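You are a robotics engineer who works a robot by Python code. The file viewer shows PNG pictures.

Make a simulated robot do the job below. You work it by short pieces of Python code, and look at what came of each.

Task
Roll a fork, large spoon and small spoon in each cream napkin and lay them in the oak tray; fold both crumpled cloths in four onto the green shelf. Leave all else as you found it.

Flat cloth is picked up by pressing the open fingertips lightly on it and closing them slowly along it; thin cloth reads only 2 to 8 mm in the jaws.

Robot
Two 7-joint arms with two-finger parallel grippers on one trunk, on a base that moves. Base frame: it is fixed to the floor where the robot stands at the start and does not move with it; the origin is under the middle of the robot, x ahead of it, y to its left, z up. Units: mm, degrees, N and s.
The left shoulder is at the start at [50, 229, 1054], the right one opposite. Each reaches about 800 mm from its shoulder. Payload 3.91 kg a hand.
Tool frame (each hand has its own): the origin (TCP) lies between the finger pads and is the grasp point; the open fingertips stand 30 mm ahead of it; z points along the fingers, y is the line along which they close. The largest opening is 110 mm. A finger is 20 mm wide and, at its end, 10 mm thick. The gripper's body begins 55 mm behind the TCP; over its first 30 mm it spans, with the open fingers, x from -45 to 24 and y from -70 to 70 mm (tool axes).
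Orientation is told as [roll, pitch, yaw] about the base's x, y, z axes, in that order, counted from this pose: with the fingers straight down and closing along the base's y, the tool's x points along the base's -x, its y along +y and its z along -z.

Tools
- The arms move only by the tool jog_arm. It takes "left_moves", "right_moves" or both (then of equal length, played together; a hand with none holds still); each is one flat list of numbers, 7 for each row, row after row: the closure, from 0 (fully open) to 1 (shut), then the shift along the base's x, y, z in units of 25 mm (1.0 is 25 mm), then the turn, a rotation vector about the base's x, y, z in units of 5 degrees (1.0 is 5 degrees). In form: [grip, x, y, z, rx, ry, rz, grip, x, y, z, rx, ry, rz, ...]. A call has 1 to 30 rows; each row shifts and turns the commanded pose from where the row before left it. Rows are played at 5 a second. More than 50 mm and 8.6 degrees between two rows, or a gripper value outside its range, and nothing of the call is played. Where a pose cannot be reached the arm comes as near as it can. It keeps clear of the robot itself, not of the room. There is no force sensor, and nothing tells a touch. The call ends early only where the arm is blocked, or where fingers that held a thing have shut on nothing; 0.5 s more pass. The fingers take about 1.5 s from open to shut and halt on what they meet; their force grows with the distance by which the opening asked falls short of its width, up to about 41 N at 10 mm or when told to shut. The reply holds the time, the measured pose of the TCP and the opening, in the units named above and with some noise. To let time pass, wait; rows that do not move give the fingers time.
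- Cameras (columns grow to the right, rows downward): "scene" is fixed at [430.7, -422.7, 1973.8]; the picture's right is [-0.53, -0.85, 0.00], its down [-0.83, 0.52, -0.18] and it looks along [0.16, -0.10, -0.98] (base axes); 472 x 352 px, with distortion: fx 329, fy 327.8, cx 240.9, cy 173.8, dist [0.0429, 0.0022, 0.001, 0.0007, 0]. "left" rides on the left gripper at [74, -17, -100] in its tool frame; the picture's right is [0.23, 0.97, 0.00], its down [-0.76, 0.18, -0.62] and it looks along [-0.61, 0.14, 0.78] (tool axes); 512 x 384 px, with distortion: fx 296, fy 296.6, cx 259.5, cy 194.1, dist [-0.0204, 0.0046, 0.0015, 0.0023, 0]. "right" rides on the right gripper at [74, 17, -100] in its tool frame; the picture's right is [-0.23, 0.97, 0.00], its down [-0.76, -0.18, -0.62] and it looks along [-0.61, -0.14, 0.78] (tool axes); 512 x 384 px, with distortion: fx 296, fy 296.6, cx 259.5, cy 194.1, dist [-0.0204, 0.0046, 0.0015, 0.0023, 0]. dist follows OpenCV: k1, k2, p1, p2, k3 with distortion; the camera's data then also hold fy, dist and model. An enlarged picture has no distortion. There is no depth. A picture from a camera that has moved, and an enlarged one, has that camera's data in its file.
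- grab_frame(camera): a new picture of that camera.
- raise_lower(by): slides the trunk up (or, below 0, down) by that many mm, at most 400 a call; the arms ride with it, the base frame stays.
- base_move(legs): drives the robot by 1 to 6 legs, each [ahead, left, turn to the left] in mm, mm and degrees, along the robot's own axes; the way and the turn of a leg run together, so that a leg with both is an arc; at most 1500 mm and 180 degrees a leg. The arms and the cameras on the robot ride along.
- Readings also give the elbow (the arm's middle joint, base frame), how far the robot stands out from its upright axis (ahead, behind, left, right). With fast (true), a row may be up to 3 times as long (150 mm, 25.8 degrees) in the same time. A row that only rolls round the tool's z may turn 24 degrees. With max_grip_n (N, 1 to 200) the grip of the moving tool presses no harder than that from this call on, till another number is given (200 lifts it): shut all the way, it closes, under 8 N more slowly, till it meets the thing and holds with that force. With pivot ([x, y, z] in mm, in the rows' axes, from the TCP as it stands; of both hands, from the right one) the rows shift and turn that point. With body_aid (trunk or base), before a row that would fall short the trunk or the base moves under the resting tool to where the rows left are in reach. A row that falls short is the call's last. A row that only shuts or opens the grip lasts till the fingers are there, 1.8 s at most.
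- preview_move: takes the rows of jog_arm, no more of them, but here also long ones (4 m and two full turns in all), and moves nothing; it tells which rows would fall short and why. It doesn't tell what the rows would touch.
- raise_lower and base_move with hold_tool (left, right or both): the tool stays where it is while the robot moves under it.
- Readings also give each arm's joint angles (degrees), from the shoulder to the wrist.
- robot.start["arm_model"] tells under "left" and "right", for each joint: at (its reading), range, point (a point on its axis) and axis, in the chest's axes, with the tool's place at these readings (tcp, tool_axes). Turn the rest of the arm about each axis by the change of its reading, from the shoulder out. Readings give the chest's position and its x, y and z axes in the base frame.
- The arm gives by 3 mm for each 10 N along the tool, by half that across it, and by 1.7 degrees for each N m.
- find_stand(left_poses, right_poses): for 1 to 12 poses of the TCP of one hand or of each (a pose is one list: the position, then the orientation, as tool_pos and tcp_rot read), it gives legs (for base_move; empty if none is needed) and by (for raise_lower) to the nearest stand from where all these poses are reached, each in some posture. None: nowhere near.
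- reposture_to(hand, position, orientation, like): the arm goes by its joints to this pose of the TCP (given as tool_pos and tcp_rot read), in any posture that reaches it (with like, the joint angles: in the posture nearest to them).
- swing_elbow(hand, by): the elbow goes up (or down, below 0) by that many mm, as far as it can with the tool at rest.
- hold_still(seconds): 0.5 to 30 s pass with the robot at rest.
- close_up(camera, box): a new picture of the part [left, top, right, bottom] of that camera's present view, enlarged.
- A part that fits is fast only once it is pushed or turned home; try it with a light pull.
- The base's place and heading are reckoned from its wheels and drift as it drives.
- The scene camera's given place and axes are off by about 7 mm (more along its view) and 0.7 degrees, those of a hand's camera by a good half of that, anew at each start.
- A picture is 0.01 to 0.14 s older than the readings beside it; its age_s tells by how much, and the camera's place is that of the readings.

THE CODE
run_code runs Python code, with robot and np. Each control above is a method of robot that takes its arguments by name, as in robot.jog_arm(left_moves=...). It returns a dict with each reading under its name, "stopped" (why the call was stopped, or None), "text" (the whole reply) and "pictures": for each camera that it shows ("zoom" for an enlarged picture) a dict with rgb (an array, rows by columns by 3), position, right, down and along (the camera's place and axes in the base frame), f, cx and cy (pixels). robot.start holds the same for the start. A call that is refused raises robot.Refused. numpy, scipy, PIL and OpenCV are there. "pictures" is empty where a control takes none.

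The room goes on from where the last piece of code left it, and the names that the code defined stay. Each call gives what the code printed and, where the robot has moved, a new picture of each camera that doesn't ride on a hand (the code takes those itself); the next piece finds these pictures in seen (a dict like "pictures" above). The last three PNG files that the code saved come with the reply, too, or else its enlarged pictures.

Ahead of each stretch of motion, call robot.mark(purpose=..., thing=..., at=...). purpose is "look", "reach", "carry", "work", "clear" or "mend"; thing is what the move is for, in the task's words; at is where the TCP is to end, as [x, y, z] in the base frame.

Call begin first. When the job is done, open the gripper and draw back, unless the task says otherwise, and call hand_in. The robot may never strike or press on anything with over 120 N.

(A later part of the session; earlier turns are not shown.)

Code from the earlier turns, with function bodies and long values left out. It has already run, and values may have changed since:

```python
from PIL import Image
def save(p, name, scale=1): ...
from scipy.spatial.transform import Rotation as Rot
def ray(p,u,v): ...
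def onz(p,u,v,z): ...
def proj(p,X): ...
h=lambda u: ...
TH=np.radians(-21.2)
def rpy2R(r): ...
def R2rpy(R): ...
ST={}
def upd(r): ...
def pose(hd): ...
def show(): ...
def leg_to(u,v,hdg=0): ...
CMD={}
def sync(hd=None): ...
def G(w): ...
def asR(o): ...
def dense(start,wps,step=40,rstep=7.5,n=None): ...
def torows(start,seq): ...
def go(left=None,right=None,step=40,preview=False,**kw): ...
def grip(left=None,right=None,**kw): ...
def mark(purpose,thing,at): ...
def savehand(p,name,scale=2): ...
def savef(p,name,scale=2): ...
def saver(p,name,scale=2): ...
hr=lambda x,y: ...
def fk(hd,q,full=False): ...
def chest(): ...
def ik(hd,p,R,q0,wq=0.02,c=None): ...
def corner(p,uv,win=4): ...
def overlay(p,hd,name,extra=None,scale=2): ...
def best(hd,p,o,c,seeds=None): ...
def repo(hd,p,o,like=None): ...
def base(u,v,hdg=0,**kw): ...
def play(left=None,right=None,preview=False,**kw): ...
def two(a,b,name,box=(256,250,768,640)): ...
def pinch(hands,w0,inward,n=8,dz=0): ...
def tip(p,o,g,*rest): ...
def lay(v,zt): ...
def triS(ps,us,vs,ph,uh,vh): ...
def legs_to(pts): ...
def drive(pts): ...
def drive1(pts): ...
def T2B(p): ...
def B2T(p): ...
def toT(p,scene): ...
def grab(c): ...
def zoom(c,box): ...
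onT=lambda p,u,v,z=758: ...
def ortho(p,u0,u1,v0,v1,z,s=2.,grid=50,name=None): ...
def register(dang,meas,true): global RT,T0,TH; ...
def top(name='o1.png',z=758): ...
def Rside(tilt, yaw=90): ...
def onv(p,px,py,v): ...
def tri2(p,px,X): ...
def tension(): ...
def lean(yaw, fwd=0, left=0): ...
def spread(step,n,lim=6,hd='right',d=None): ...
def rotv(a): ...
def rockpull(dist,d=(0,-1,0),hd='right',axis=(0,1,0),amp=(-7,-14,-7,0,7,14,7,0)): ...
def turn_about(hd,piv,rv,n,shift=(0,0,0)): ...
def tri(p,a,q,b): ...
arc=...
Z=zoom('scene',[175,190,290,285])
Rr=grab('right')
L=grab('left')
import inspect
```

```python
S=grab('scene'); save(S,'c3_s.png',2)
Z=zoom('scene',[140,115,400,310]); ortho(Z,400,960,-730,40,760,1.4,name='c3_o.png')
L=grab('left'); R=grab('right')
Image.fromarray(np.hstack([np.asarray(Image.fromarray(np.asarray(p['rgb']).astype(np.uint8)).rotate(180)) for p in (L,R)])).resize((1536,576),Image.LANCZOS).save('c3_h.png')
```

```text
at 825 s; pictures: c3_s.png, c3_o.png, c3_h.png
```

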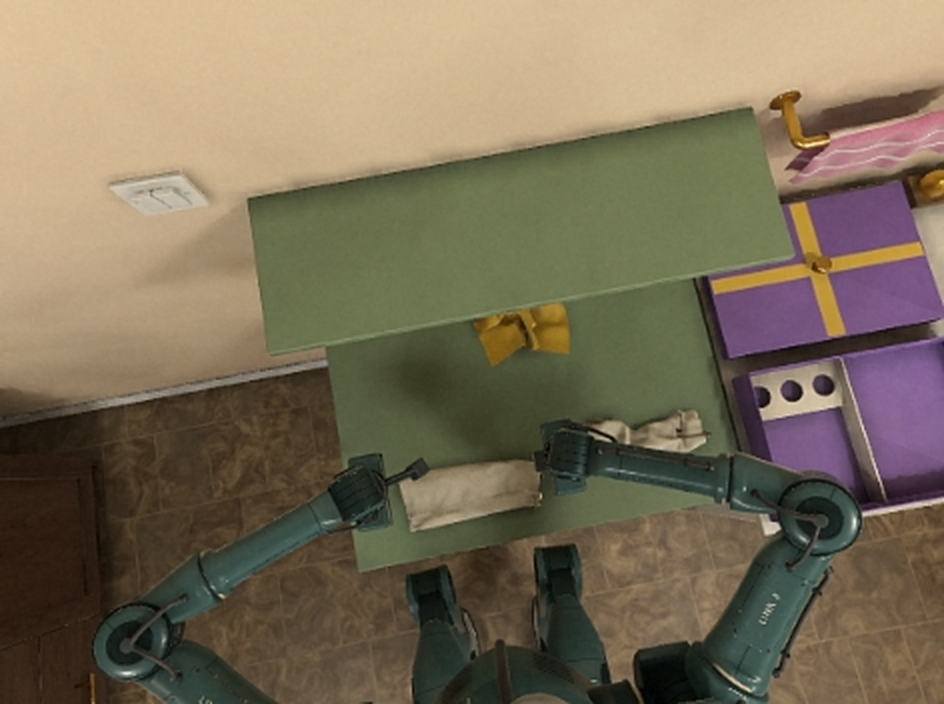

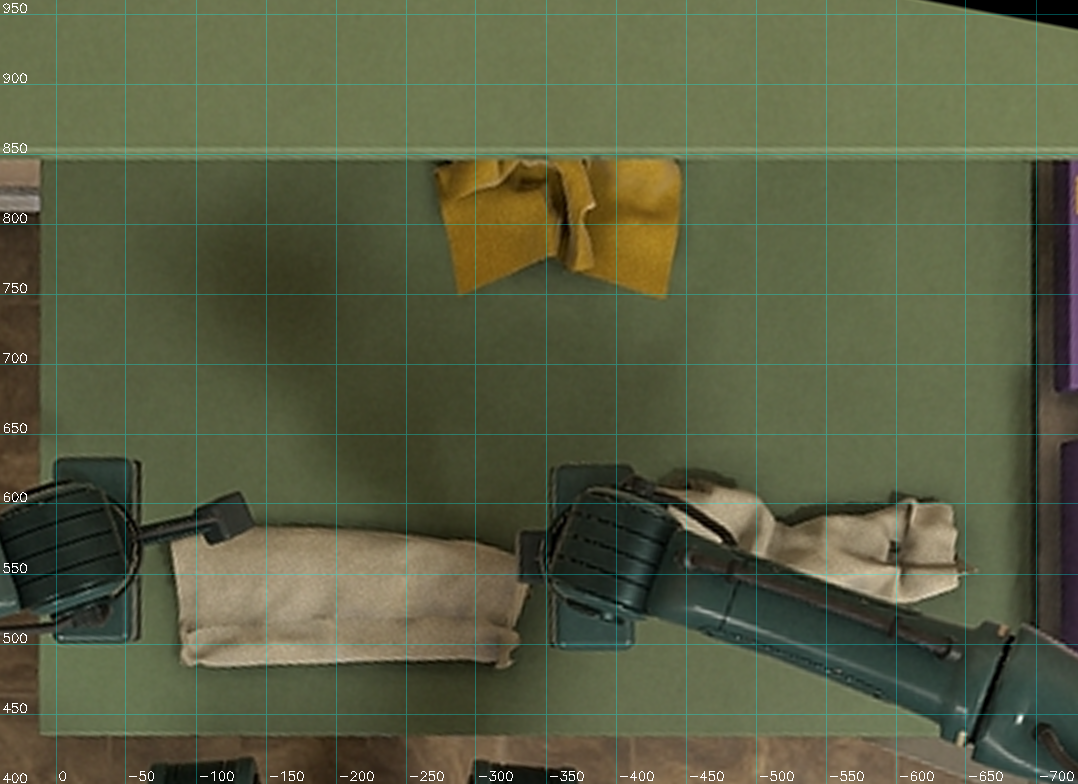

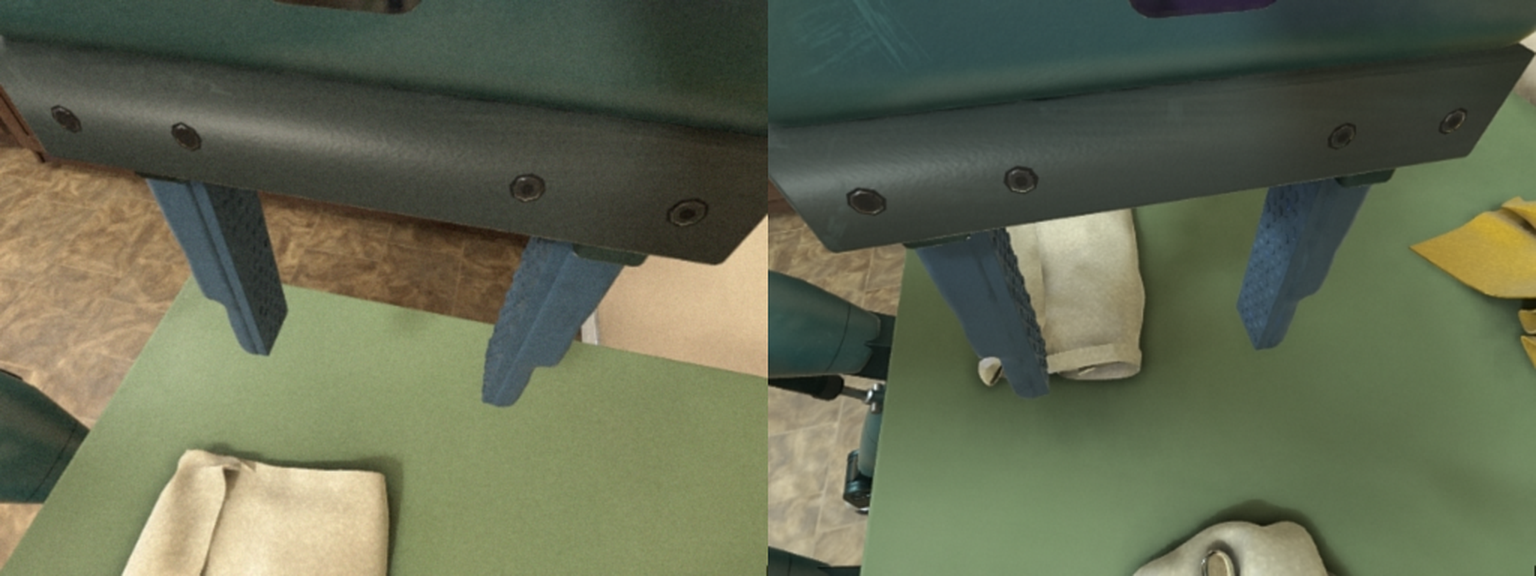

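```python
a=ortho(L,460,620,-170,-40,763,5,grid=10); b=ortho(R,460,620,-380,-250,763,5,grid=10)
Image.fromarray(np.hstack([a,b])).save('c3_ends.png')
ZL=zoom('left',[230,0,450,130]); saver(ZL,'c3_zl.png',2)
ZR=zoom('right',[230,100,400,250]); saver(ZR,'c3_zr.png',2)
```

```text
at 825 s; pictures: c3_ends.png, c3_zl.png, c3_zr.png
```

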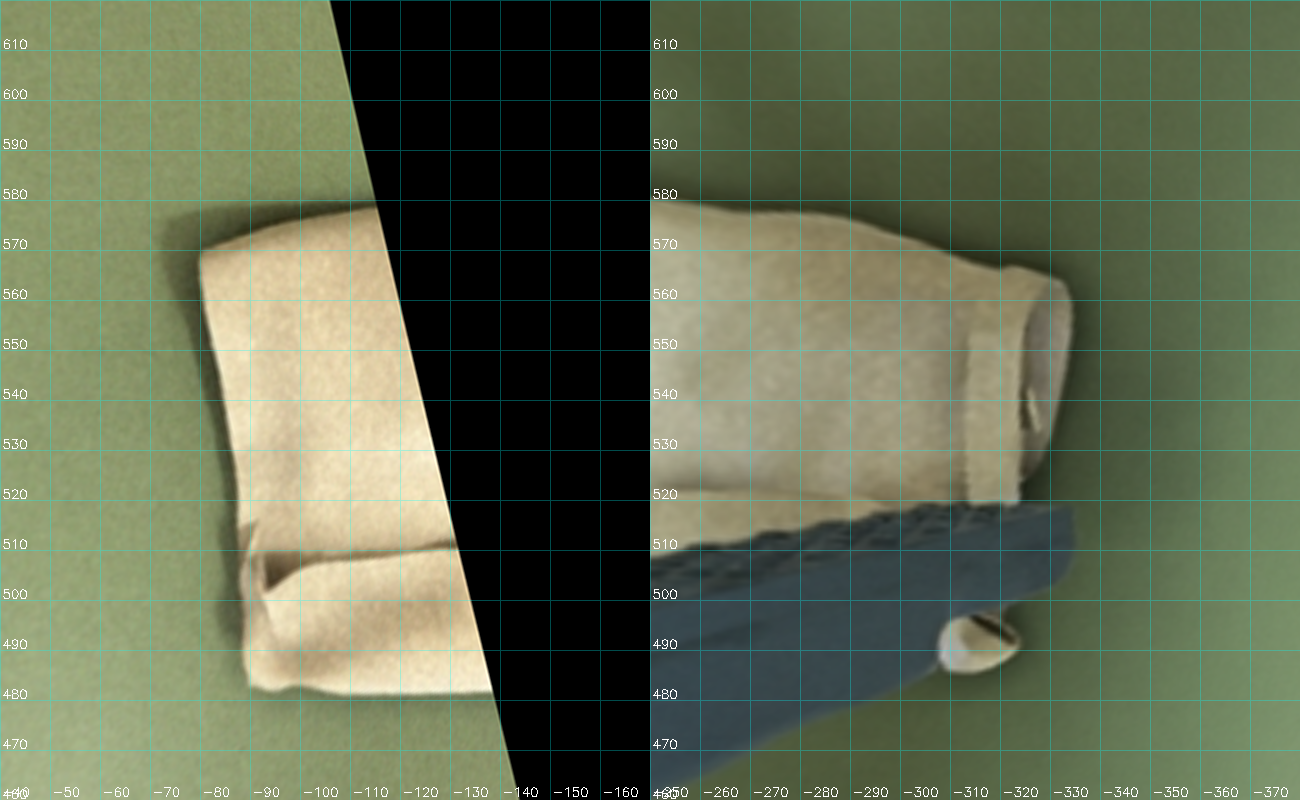

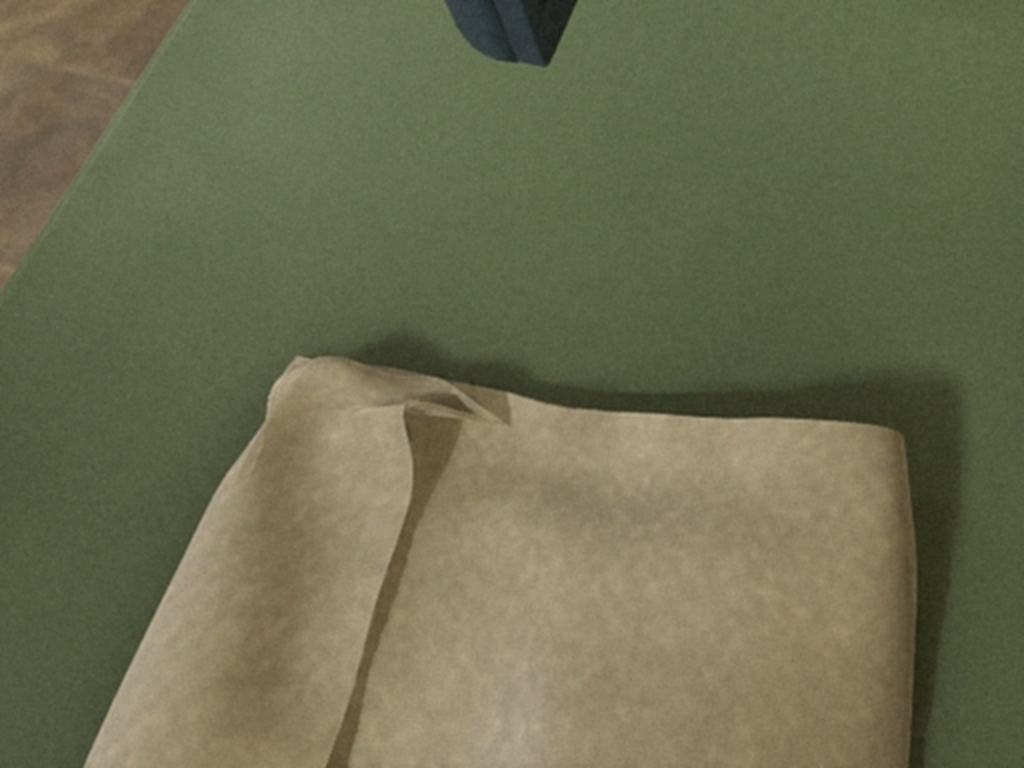

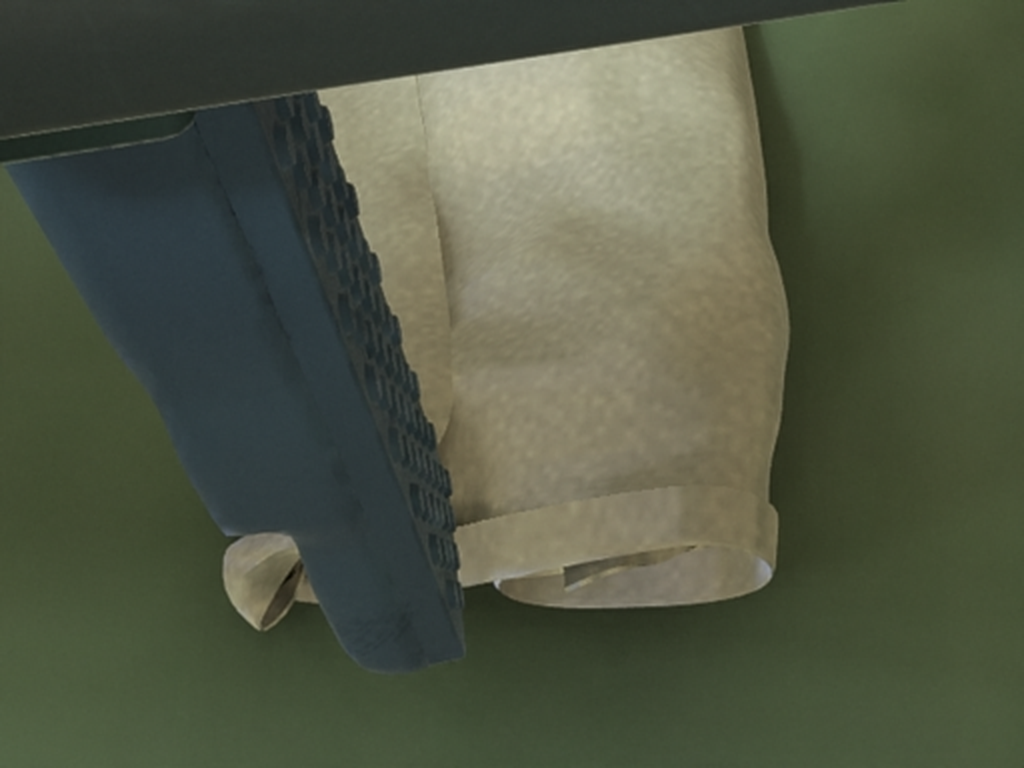

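```python
mark('reach','cream napkin roll',(549,-90,791))
go(left=[((549,-90,816),(0,0,90),G(64))],right=[((545,-321,818),(0,0,90),G(60))],step=20)
L=grab('left'); R=grab('right'); two(L,R,'c3_a1.png',box=(150,200,870,768))
```

```text
NOTE ["left joints allow a turn about the tool's z of: [150.0, -180.0]", "right joints allow a turn about the tool's z of: [190.0, -160.0]"]
left at [549.5 -89.9 816.2] [ 0.   0.  90.1] w 64.4 err [0.5 0.1 0.2] 0.1
right at [ 545.  -321.4  817.7] [ 0.1  0.2 89.9] w 59.4 err [ 0.  -0.4 -0.3] 0.2
at 826 s; pictures: scene, c3_a1.png
```

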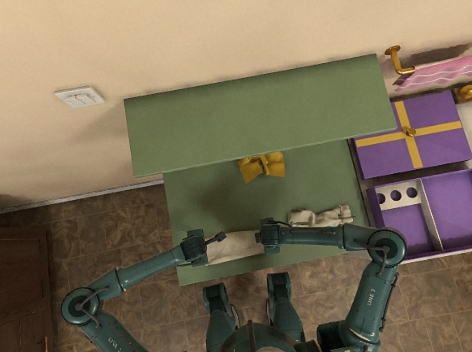

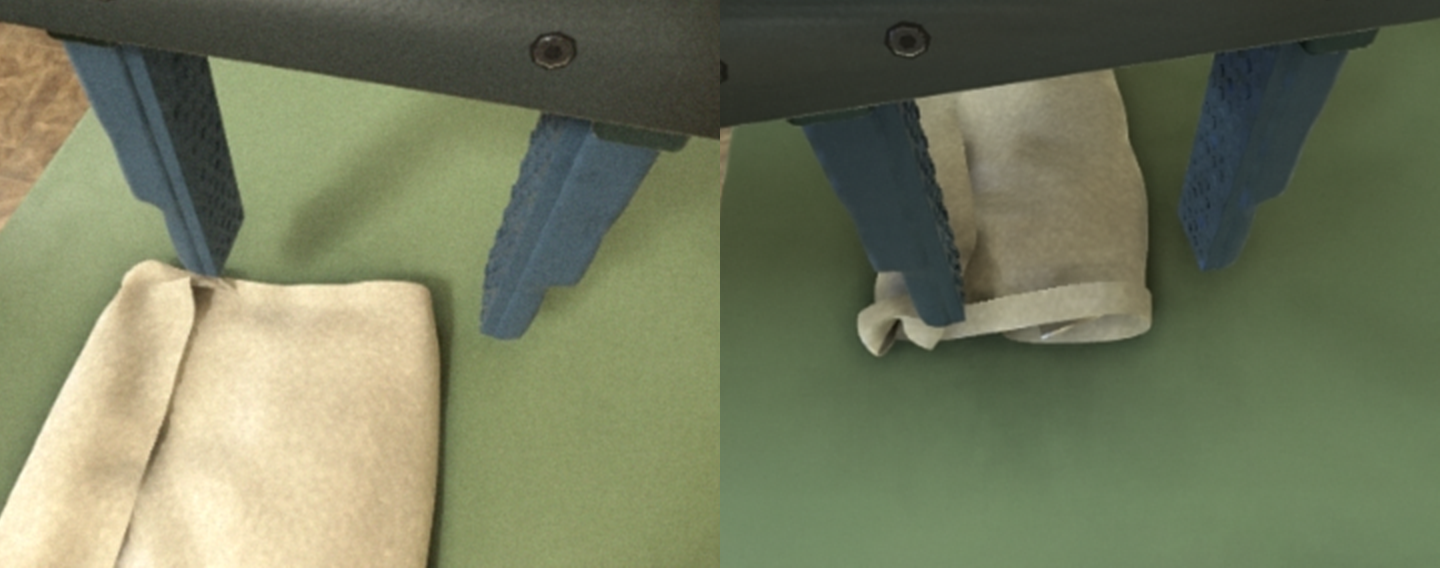

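```python
go(left=[((548,-90,791),(0,0,90),G(64))],right=[((544,-321,793.3),(0,0,90),G(60))],step=10)
L=grab('left'); R=grab('right'); two(L,R,'c3_a2.png',box=(150,200,870,768))
```

```text
NOTE ["left joints allow a turn about the tool's z of: [160.0, -180.0]", "right joints allow a turn about the tool's z of: [190.0, -160.0]"]
left at [548.8 -90.6 791. ] [ 0.1  0.  90. ] w 64.4 err [ 0.8 -0.6  0. ] 0.1
right at [ 544.8 -321.6  793.5] [ 0.1  0.2 90. ] w 59.4 err [ 0.8 -0.6  0.2] 0.2
at 827 s; pictures: scene, c3_a2.png
```

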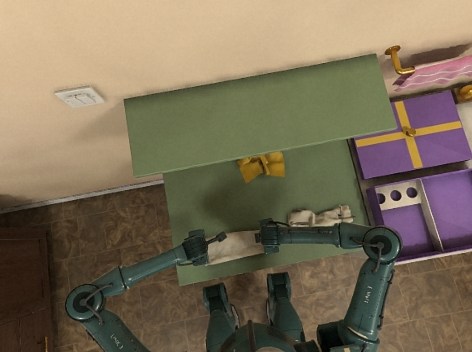

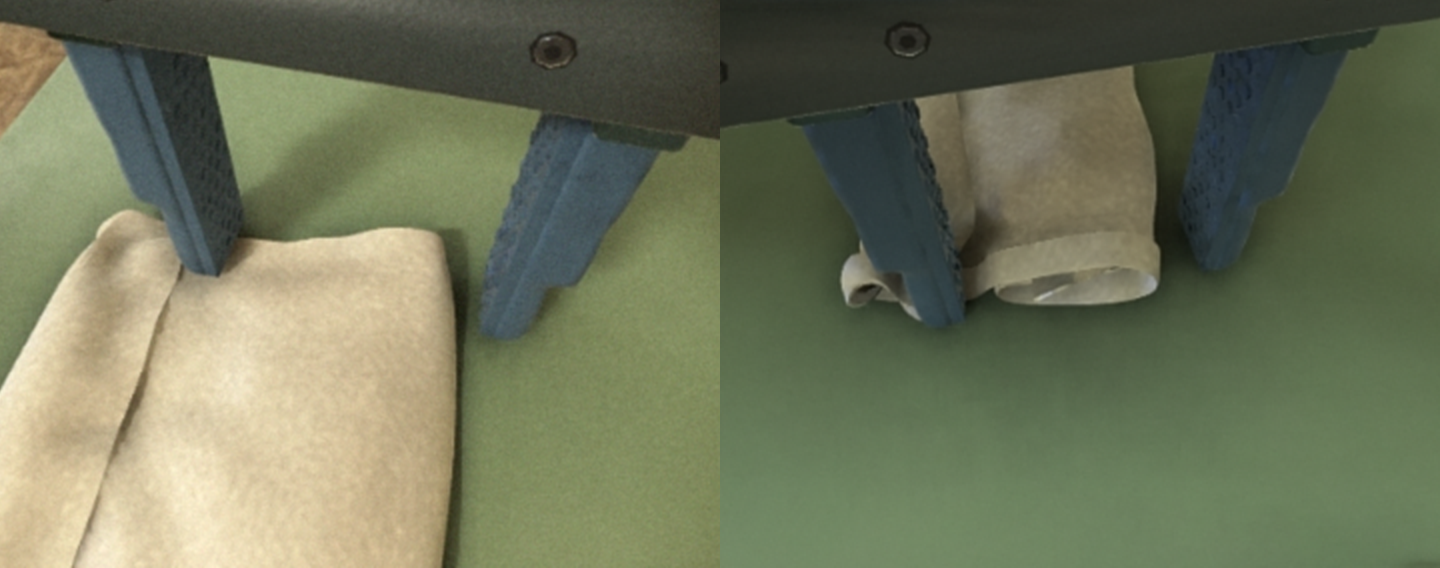

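```python
def gather(w0,w1,n,inw=0,f=12,hands=('left','right')):
    seq={}
    d=CMD['right'][0]-CMD['left'][0]; d[2]=0; d/=np.linalg.norm(d)
    for k in hands:
        p,R,_=CMD[k]; s=1 if k=='left' else -1
        a=w0[k] if isinstance(w0,dict) else w0
        seq[k]=[(p+s*d*inw*i/n,R,G(a+(w1-a)*i/n)) for i in range(1,n+1)]
    return play(**seq,max_grip_n=f)
gather({'left':64,'right':60},22,6,inw=1)
L=grab('left'); R=grab('right'); two(L,R,'c3_a3.png',box=(150,200,870,768))
```

```text
NOTE ["left joints allow a turn about the tool's z of: [160.0, -180.0]", "right joints allow a turn about the tool's z of: [190.0, -160.0]"]
left at [548.7 -91.4 791.4] [ 0.1  0.  90. ] w 20.8 err [ 0.7 -0.4  0.4] 0.1
right at [ 544.7 -319.6  793.6] [ 0.2  0.2 89.9] w 22.1 err [0.7 0.4 0.3] 0.3
at 836 s; pictures: scene, c3_a3.png
```

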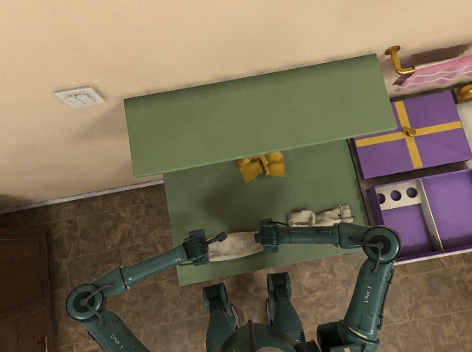

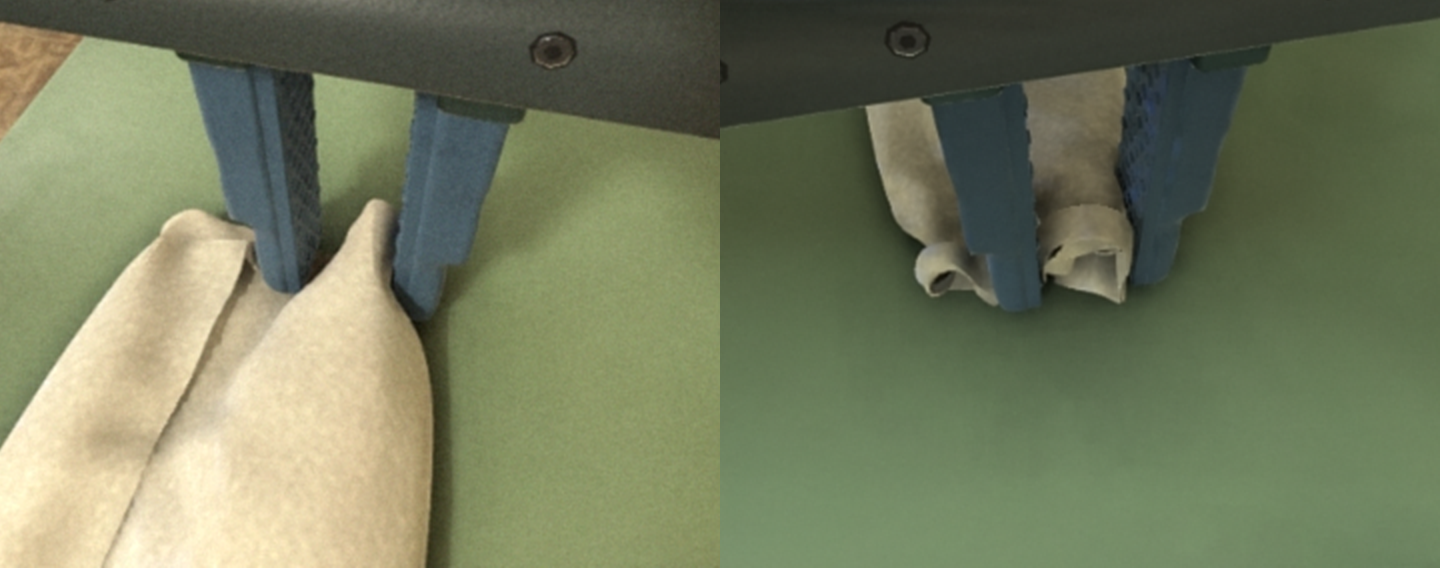

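```python
try:
    grip(left=1.0,right=1.0,max_grip_n=14)
except Exception as e: print(e)
L=grab('left'); R=grab('right'); two(L,R,'c3_a4.png',box=(150,200,870,768))
```

```text
NOTE ["left joints allow a turn about the tool's z of: [160.0, -180.0]", "right joints allow a turn about the tool's z of: [190.0, -160.0]"]
left at [548.6 -91.5 791.2] [ 0.  0. 90.] w 2.6 err [ 0.7 -0.5  0.2] 0.0
right at [ 543.9 -320.1  793.7] [-0.1  0.2 90. ] w 4.0 err [-0.1 -0.1  0.4] 0.2
at 837 s; pictures: scene, c3_a4.png
```

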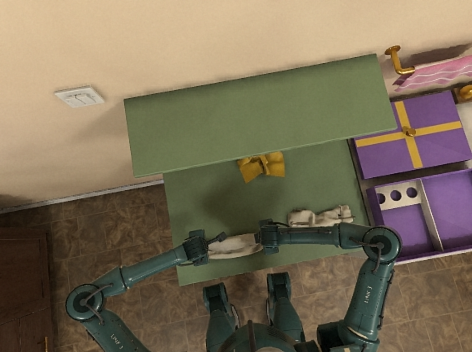

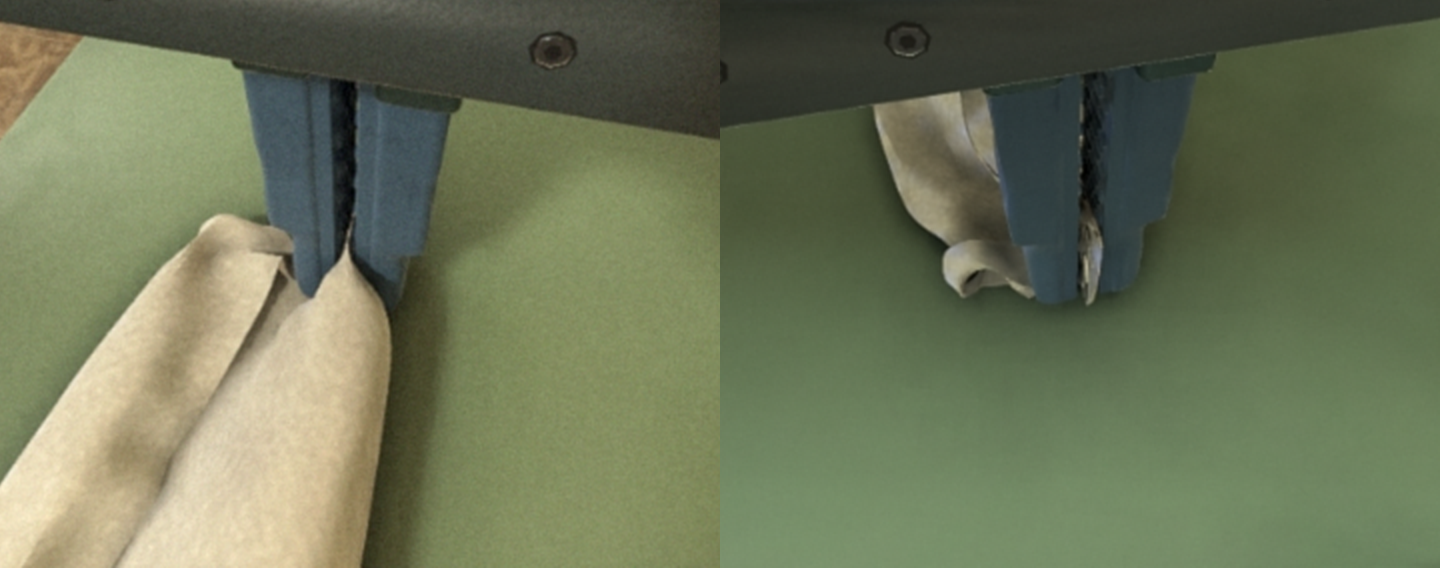

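```python
mark('carry','cream napkin roll',(546,-91,850))
go(left=[((548,-92,850),(0,0,90),1.0)],right=[((544,-319,852),(0,0,90),1.0)],step=6)
print(tension())
L=grab('left'); R=grab('right'); two(L,R,'c3_a5.png',box=(150,200,870,768))
Z=zoom('scene',[180,205,290,290]); save(Z,'c3_a5z.png',2)
```

```text
NOTE ["left joints allow a turn about the tool's z of: [150.0, -200.0]", "right joints allow a turn about the tool's z of: [200.0, -160.0]"]
left at [548.6 -92.2 850. ] [ 0.   0.1 90. ] w 2.6 err [ 0.6 -0.2  0. ] 0.1
right at [ 544.5 -319.7  852.1] [-0.1  0.2 90. ] w 4.3 err [ 0.5 -0.7  0.1] 0.2
-0.5821239618510154
at 839 s; pictures: scene, c3_a5.png, c3_a5z.png
```

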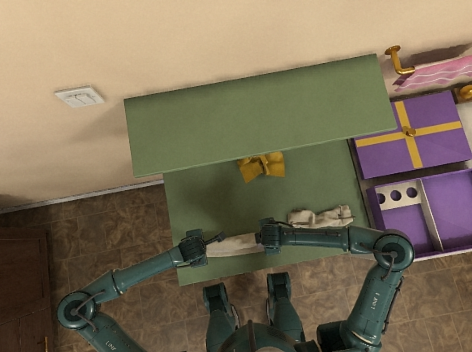

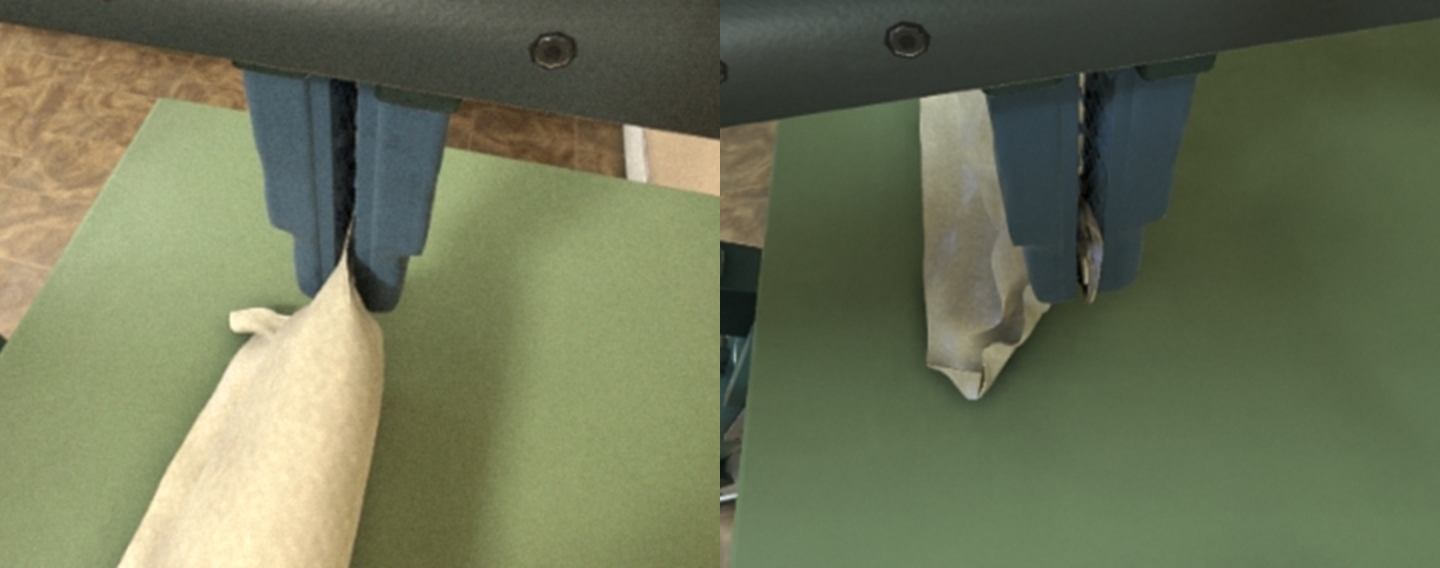

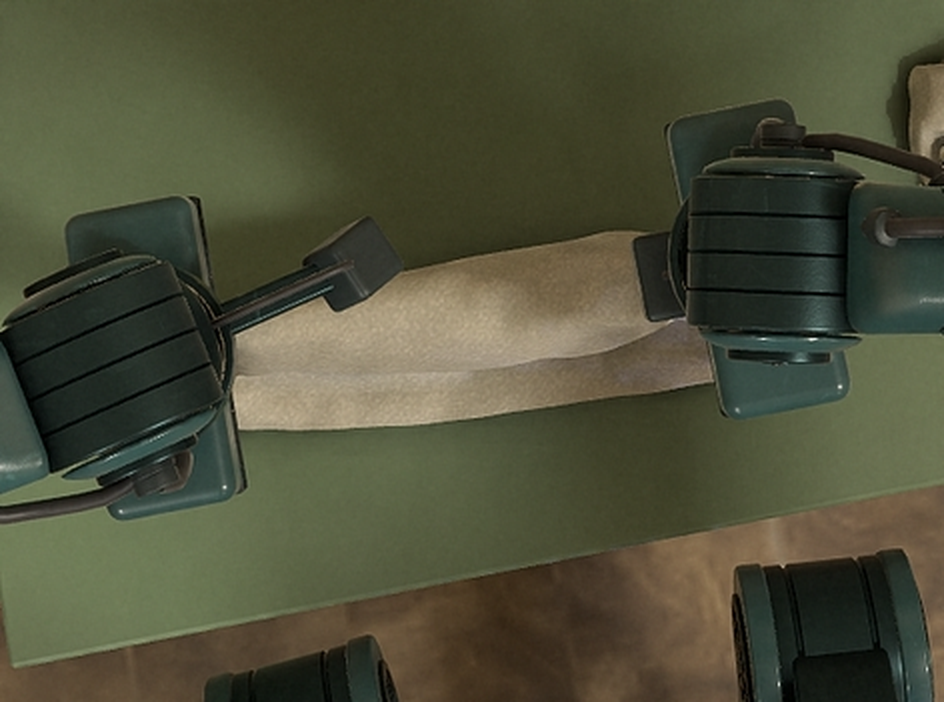

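```python
def bpose():
    b=ST['robot x, y, heading']; return B2T([b[0],b[1],0])[:2], b[2]-np.degrees(TH)
def asif(stand,p,R):
    """T pose (p,R) with base at stand -> T pose with same relative pose for the present base"""
    b,h=bpose(); Q=Rot.from_euler('z',h-stand[2],degrees=True).as_matrix()
    return Q@(np.array(p,float)-[stand[0],stand[1],0])+[b[0],b[1],0], Q@asR(R)
def pv(stand,ur,z=897,ll=8,lr=0):
    out={}
    wl=[asif(stand,(ur,1166,1000),lean(90,0,ll)),asif(stand,(ur,1166,z),lean(90,0,ll))]
    wr=[asif(stand,(ur,938,1000),lean(90,0,lr)),asif(stand,(ur,938,z),lean(90,0,lr))]
    print(stand,ur,wl[0][0].round(),wr[0][0].round())
    go(left=[(a,b,1.0) for a,b in wl],right=[(a,b,1.0) for a,b in wr],preview=True)
for st in [(240,470,70),(200,470,62),(260,480,78)]:
    for ur in (165,255):
        pv(st,ur)
```

```text
(240, 470, 70) 165 [ 786.   94. 1000.] [ 572.   17. 1000.]
PREVIEW right hand would fall short: row 11, 12, 13, 14 (row 11: joint 2 at its end (1 is at the shoulder); short by 14.0 mm and 4.0 degrees; no clear posture reaches the last pose from here; it does with the base 141.0 mm ahead and 141.0 to the left; with body_aid the robot looks for a place from which the rows are in reach)
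(240, 470, 70) 255 [ 817.   10. 1000.] [ 602.  -67. 1000.]
PREVIEW every row is in reach
(200, 470, 62) 165 [ 756.  144. 1000.] [ 555.   38. 1000.]
PREVIEW right hand would fall short: row 11, 12, 13, 14, 15 (row 11: joint 2 at its end (1 is at the shoulder); short by 17.0 mm and 4.0 degrees; no clear posture reaches the last pose from here; it does with the base 141.0 mm ahead and 141.0 to the left; with body_aid the robot looks for a place from which the rows are in reach)
(200, 470, 62) 255 [ 798.   64. 1000.] [ 596.  -42. 1000.]
PREVIEW every row is in reach
(260, 480, 78) 165 [ 809.   21. 1000.] [ 586.  -25. 1000.]
PREVIEW right hand would fall short: row 13 (row 13: joint 2 at its end (1 is at the shoulder); short by 4.0 mm and 4.0 degrees; no clear posture reaches the last pose from here; it does with the base 141.0 mm ahead and 141.0 to the left; with body_aid the robot looks for a place from which the rows are in reach)
(260, 480, 78) 255 [ 827.  -67. 1000.] [ 604. -113. 1000.]
PREVIEW left hand would fall short: row 13 (row 13: joint 4 at its end (1 is at the shoulder); short by 6.0 mm and 6.0 degrees; another posture of the arm reaches the last pose; with body_aid the robot looks for a place from which the rows are in reach)
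right hand would fall short: row 13 (row 13: the arm would meet the other arm; short by 2.0 mm and 3.0 degrees; the last pose is in reach with the trunk moved by -150.0 mm; with body_aid the robot looks for a place from which the rows are in reach)
at 839 s; pictures: scene
```

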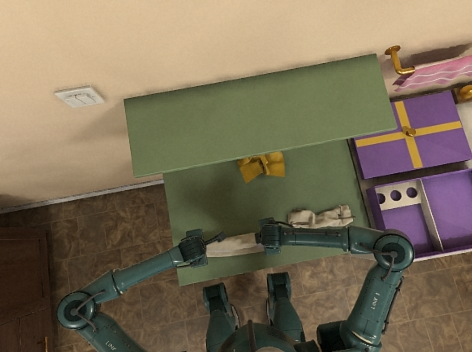

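```python
stA=(175,470,70)
for ur in (160,225): pv(stA,ur)
pl,Rl=asif(stA,(205,1166-40,1010),lean(90,0,0)); pr,Rr=asif(stA,(205,939-40,1012),lean(90,0,0))
print(pl,pr)
def rigid(c1,ang,n,z1=None,zfun=None,Rl_add=None):
    """move both hands as one body: centre to c1, turned by ang about z"""
    pl0,Rl0,gl=CMD['left']; pr0,Rr0,gr=CMD['right']; c0=(pl0+pr0)/2; c1=np.array(c1,float)
    Lq=[];Rq=[]
    for i in range(1,n+1):
        s=i/n; s=s*s*(3-2*s)
        sz=zfun(i/n) if zfun else s
        sxy=s
        c=c0+(c1-c0)*np.array([sxy,sxy,sz]); Q=Rot.from_euler('z',ang*s,degrees=True).as_matrix()
        Lq.append((c+Q@(pl0-c0),Q@Rl0,gl)); Rq.append((c+Q@(pr0-c0),Q@Rr0,gr))
    return Lq,Rq
ang=bpose()[1]-70
Lq,Rq=rigid((pl+pr)/2,ang,22,zfun=lambda t:np.sin(min(1,t*1.4)*np.pi/2)**1.5)
play(left=Lq,right=Rq,preview=True)
print([ (q[0].round()) for q in Lq[::4]])
```

```text
(175, 470, 70) 160 [ 807.   38. 1000.] [ 592.  -39. 1000.]
PREVIEW every row is in reach
(175, 470, 70) 225 [ 829.  -23. 1000.] [ 614. -100. 1000.]
PREVIEW every row is in reach
[ 784.2  -18.1 1010. ] [ 570.5  -94.6 1012. ]
PREVIEW every row is in reach
[array([550., -91., 855.]), array([583., -74., 903.]), array([645., -50., 961.]), array([ 711.,  -31., 1001.]), array([ 760.,  -23., 1010.]), array([ 784.,  -20., 1010.])]
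at 839 s; pictures: scene
```

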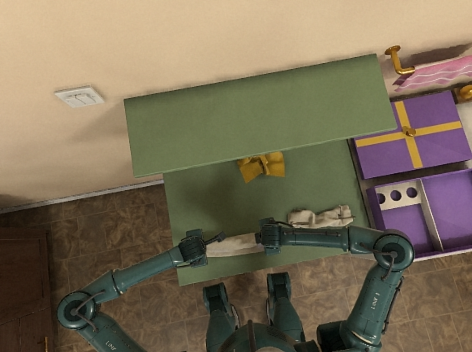

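```python
mark('carry','cream napkin roll',(205,1166,1020))
Lq,Rq=rigid((540,-205.5,1022),0,12)
play(left=Lq,right=Rq)
L=grab('left'); R=grab('right'); two(L,R,'c3_a6.png',box=(150,200,870,768))
Z=zoom('scene',[180,205,290,290]); save(Z,'c3_a6z.png',2)
```

```text
NOTE ["left joints allow a turn about the tool's z of: [160.0, -220.0]", "right joints allow a turn about the tool's z of: [220.0, -160.0]"]
left at [ 542.9  -92.2 1021.3] [ 0.   0.1 90. ] w 2.6 err [ 0.9 -0.2  0.3] 0.1
right at [ 538.  -319.3 1023.7] [-0.1  0.2 89.9] w 4.3 err [ 0.  -0.3  0.7] 0.2
at 842 s; pictures: scene, c3_a6.png, c3_a6z.png
```

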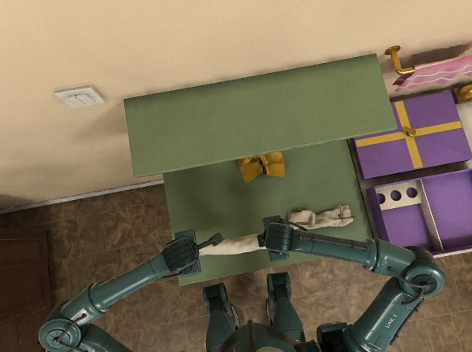

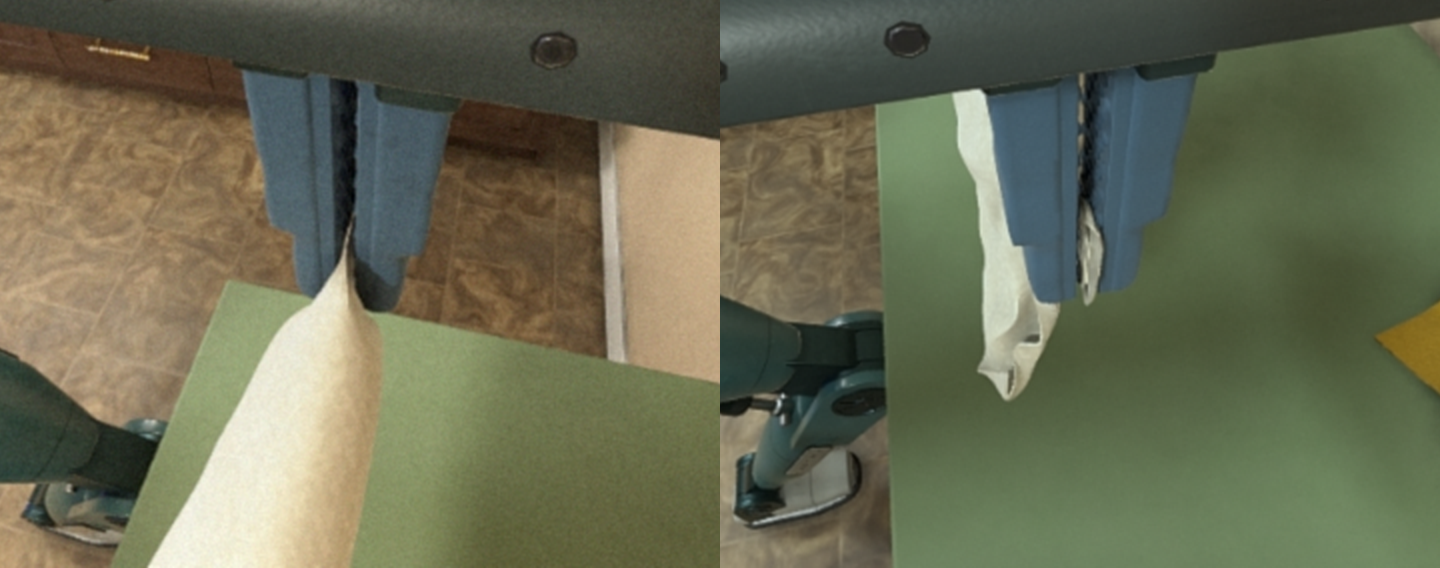

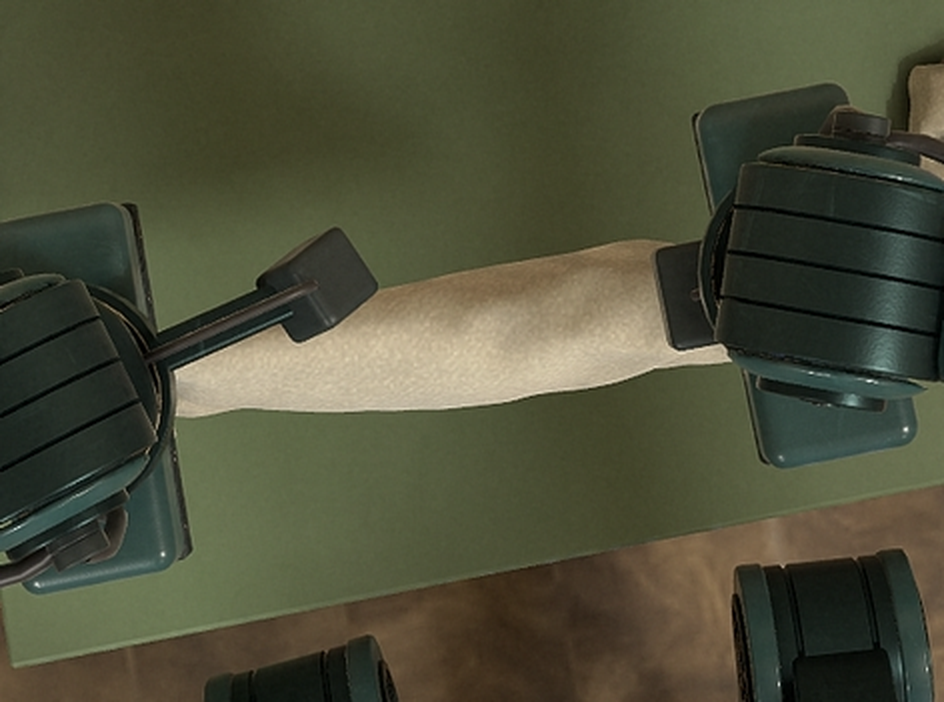

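```python
drive1([(45,-125,20),(105,230,58),(172,455,70)])
L=grab('left'); R=grab('right'); two(L,R,'c3_a7.png',box=(0,150,1024,768))
```

```text
left [ 365.1  121.6 1021. ] [  0.    0.1 110.7] w 2.6 q [119.1, 37.7, -94.1, 109.6, -63.7, 95.1, -17.2] elb [ 167.8  345.3 1174.7]
right [ 440.8  -92.3 1023.3] [  0.    0.2 110.6] w 4.3 q [130.4, 32.2, -106.9, 108.4, 123.7, -86.2, -20.5] elb [ 423.9 -391.8 1222.9]
base [  45.9 -128. ] 20.3 chest z 1051.0 t 844.2 stopped None out [440.0, 300.0, 460.0, 440.0]
left [ 208.2  618.7 1020.9] [  0.    0.2 148.2] w 2.6 q [119.1, 37.7, -94.1, 109.6, -63.7, 95.1, -17.2] elb [ -84.9  676.3 1174.9]
right [ 398.4  494.9 1023.3] [  0.    0.2 148.1] w 4.3 q [130.4, 32.2, -106.9, 108.4, 123.7, -86.1, -20.4] elb [ 567.9  246.9 1222.8]
base [108.4 227.9] 57.9 chest z 1051.0 t 854.5 stopped None out [440.0, 300.0, 460.0, 440.0]
left [ 184.1  860.1 1021.1] [  0.    0.1 160.8] w 2.6 q [119.1, 37.7, -94.1, 109.6, -63.7, 95.1, -17.2] elb [-115.   852.8 1175. ]
right [ 396.8  780.8 1023.2] [  0.    0.2 160.7] w 4.3 q [130.4, 32.2, -107.0, 108.4, 123.7, -86.2, -20.5] elb [ 615.3  576.6 1223. ]
base [173.4 460.6] 70.6 chest z 1051.1 t 861.9 stopped None out [440.0, 300.0, 460.0, 440.0]
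at 862 s; pictures: scene
```

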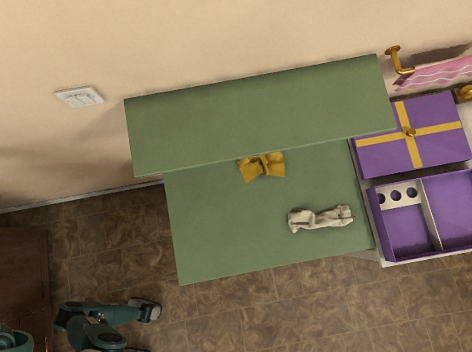

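```python
L=grab('left'); R=grab('right'); saver(L,'c3_a7l.png',2); saver(R,'c3_a7r.png',2)
```

```text
at 863 s; pictures: c3_a7l.png, c3_a7r.png
```

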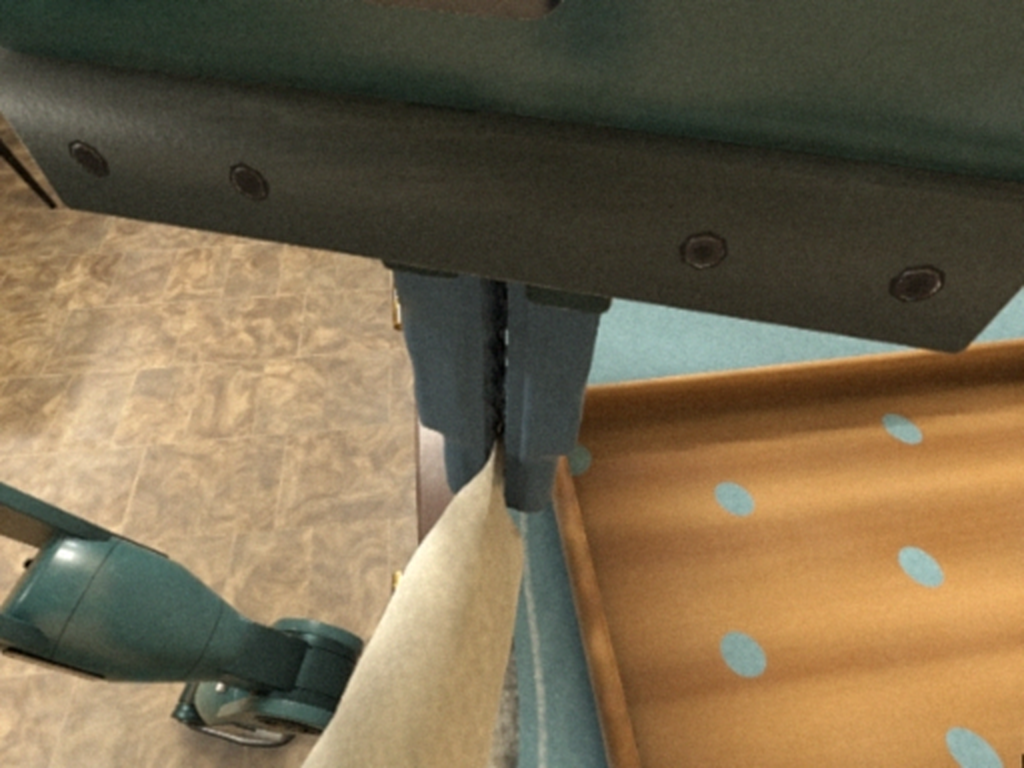

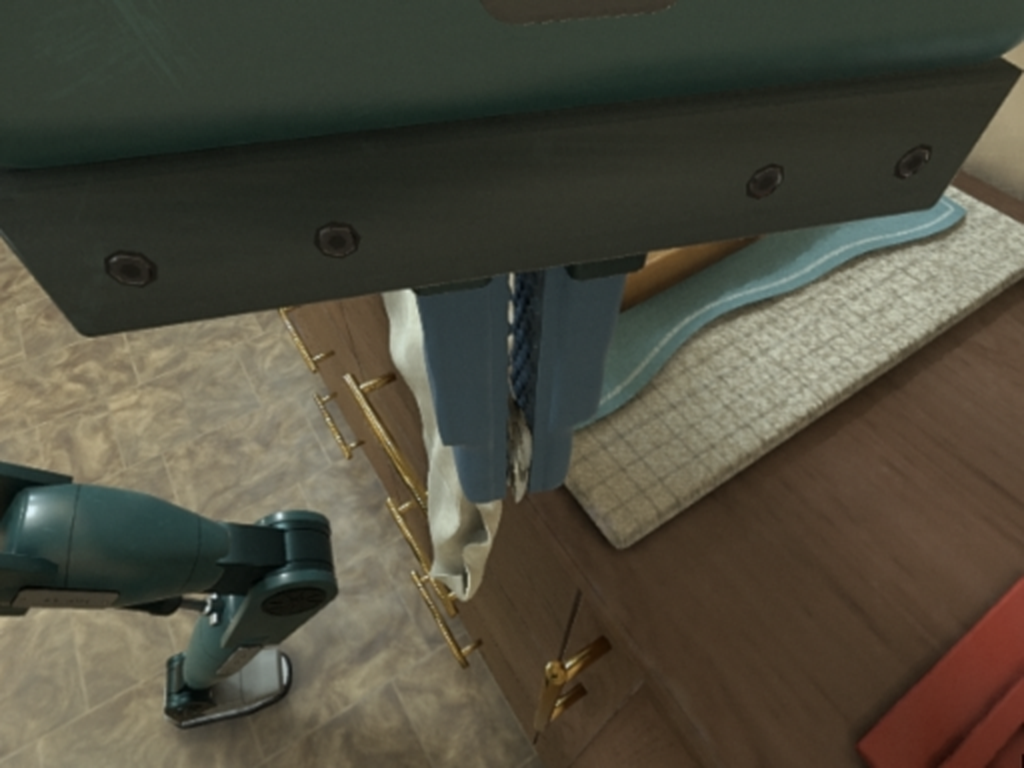

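```python
a=ortho(L,50,450,780,1250,890,2,grid=50); b=ortho(R,50,450,780,1250,890,2,grid=50)
Image.fromarray(np.hstack([a,b])).resize((1410,600)).save('c3_a7o.png')
for p in [(565,460),(635,760),(590,392),(1020,342)]: print(p,onT(L,*hr(*p),890).round())
```

```text
(565, 460) [127. 895. 890.]
(635, 760) [243. 899. 890.]
(590, 392) [ 91. 914. 890.]
(1020, 342) [  83. 1149.  890.]
at 863 s; pictures: c3_a7o.png
```

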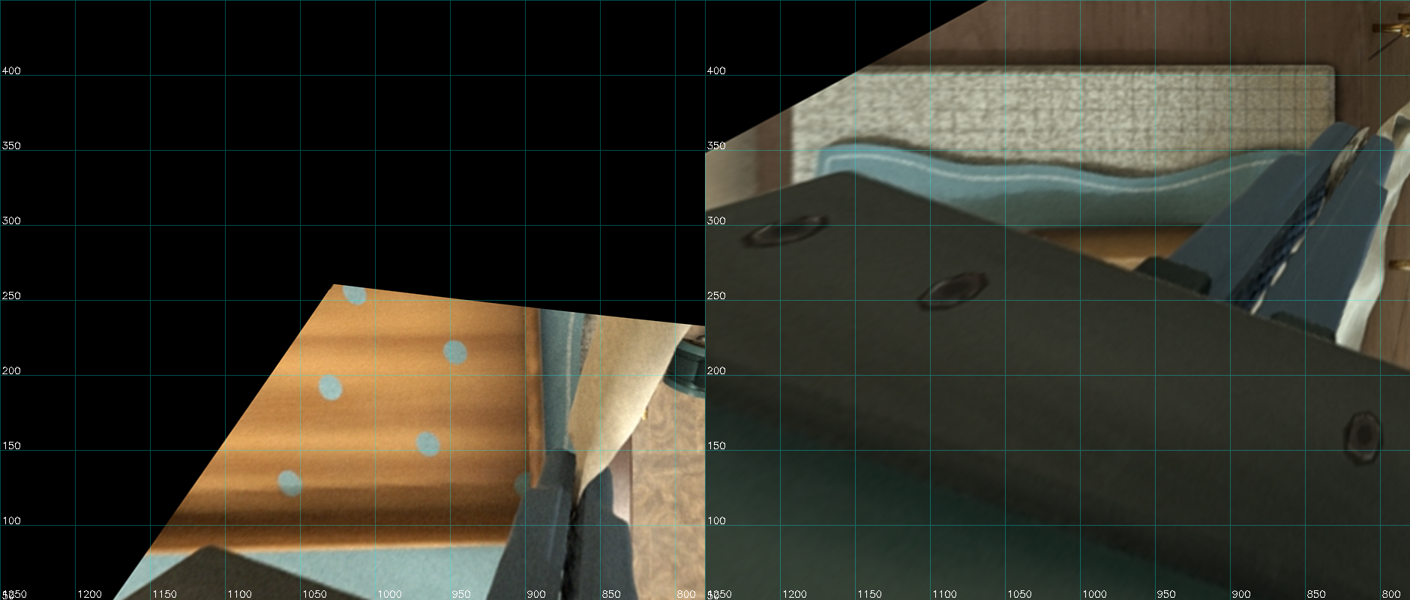

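```python
mark('carry','cream napkin roll',(201,1156,1000))
Lq,Rq=rigid((205,1043,1002),-67.8,22)
try:
    play(left=Lq,right=Rq)
except Exception as e: print(e)
show()
L=grab('left'); R=grab('right'); saver(L,'c3_a8l.png',2); saver(R,'c3_a8r.png',2)
```

```text
not played: left hand would fall short: row 18, 19, 20, 21 (row 18: the arm is stretched; short by 4.0 mm and 1.0 degrees; no clear posture reaches the last pose from here; it does with the base 100.0 mm ahead and 0.0 to the left; it does with the tool turned by [28.0, -11.0, 0.0] degrees about the base axes; with body_aid the robot looks for a place from which the rows are in reach)
left [ 184.1  860.1 1021.1] [  0.    0.1 160.8] w 2.6 q [119.1, 37.7, -94.1, 109.6, -63.7, 95.1, -17.2] elb [-115.   852.8 1175. ]
right [ 396.8  780.8 1023.2] [  0.    0.2 160.7] w 4.3 q [130.4, 32.2, -107.0, 108.4, 123.7, -86.2, -20.5] elb [ 615.3  576.6 1223. ]
base [173.4 460.6] 70.6 chest z 1051.1 t 861.9 stopped None out [440.0, 300.0, 460.0, 440.0]
at 863 s; pictures: scene, c3_a8l.png, c3_a8r.png
```

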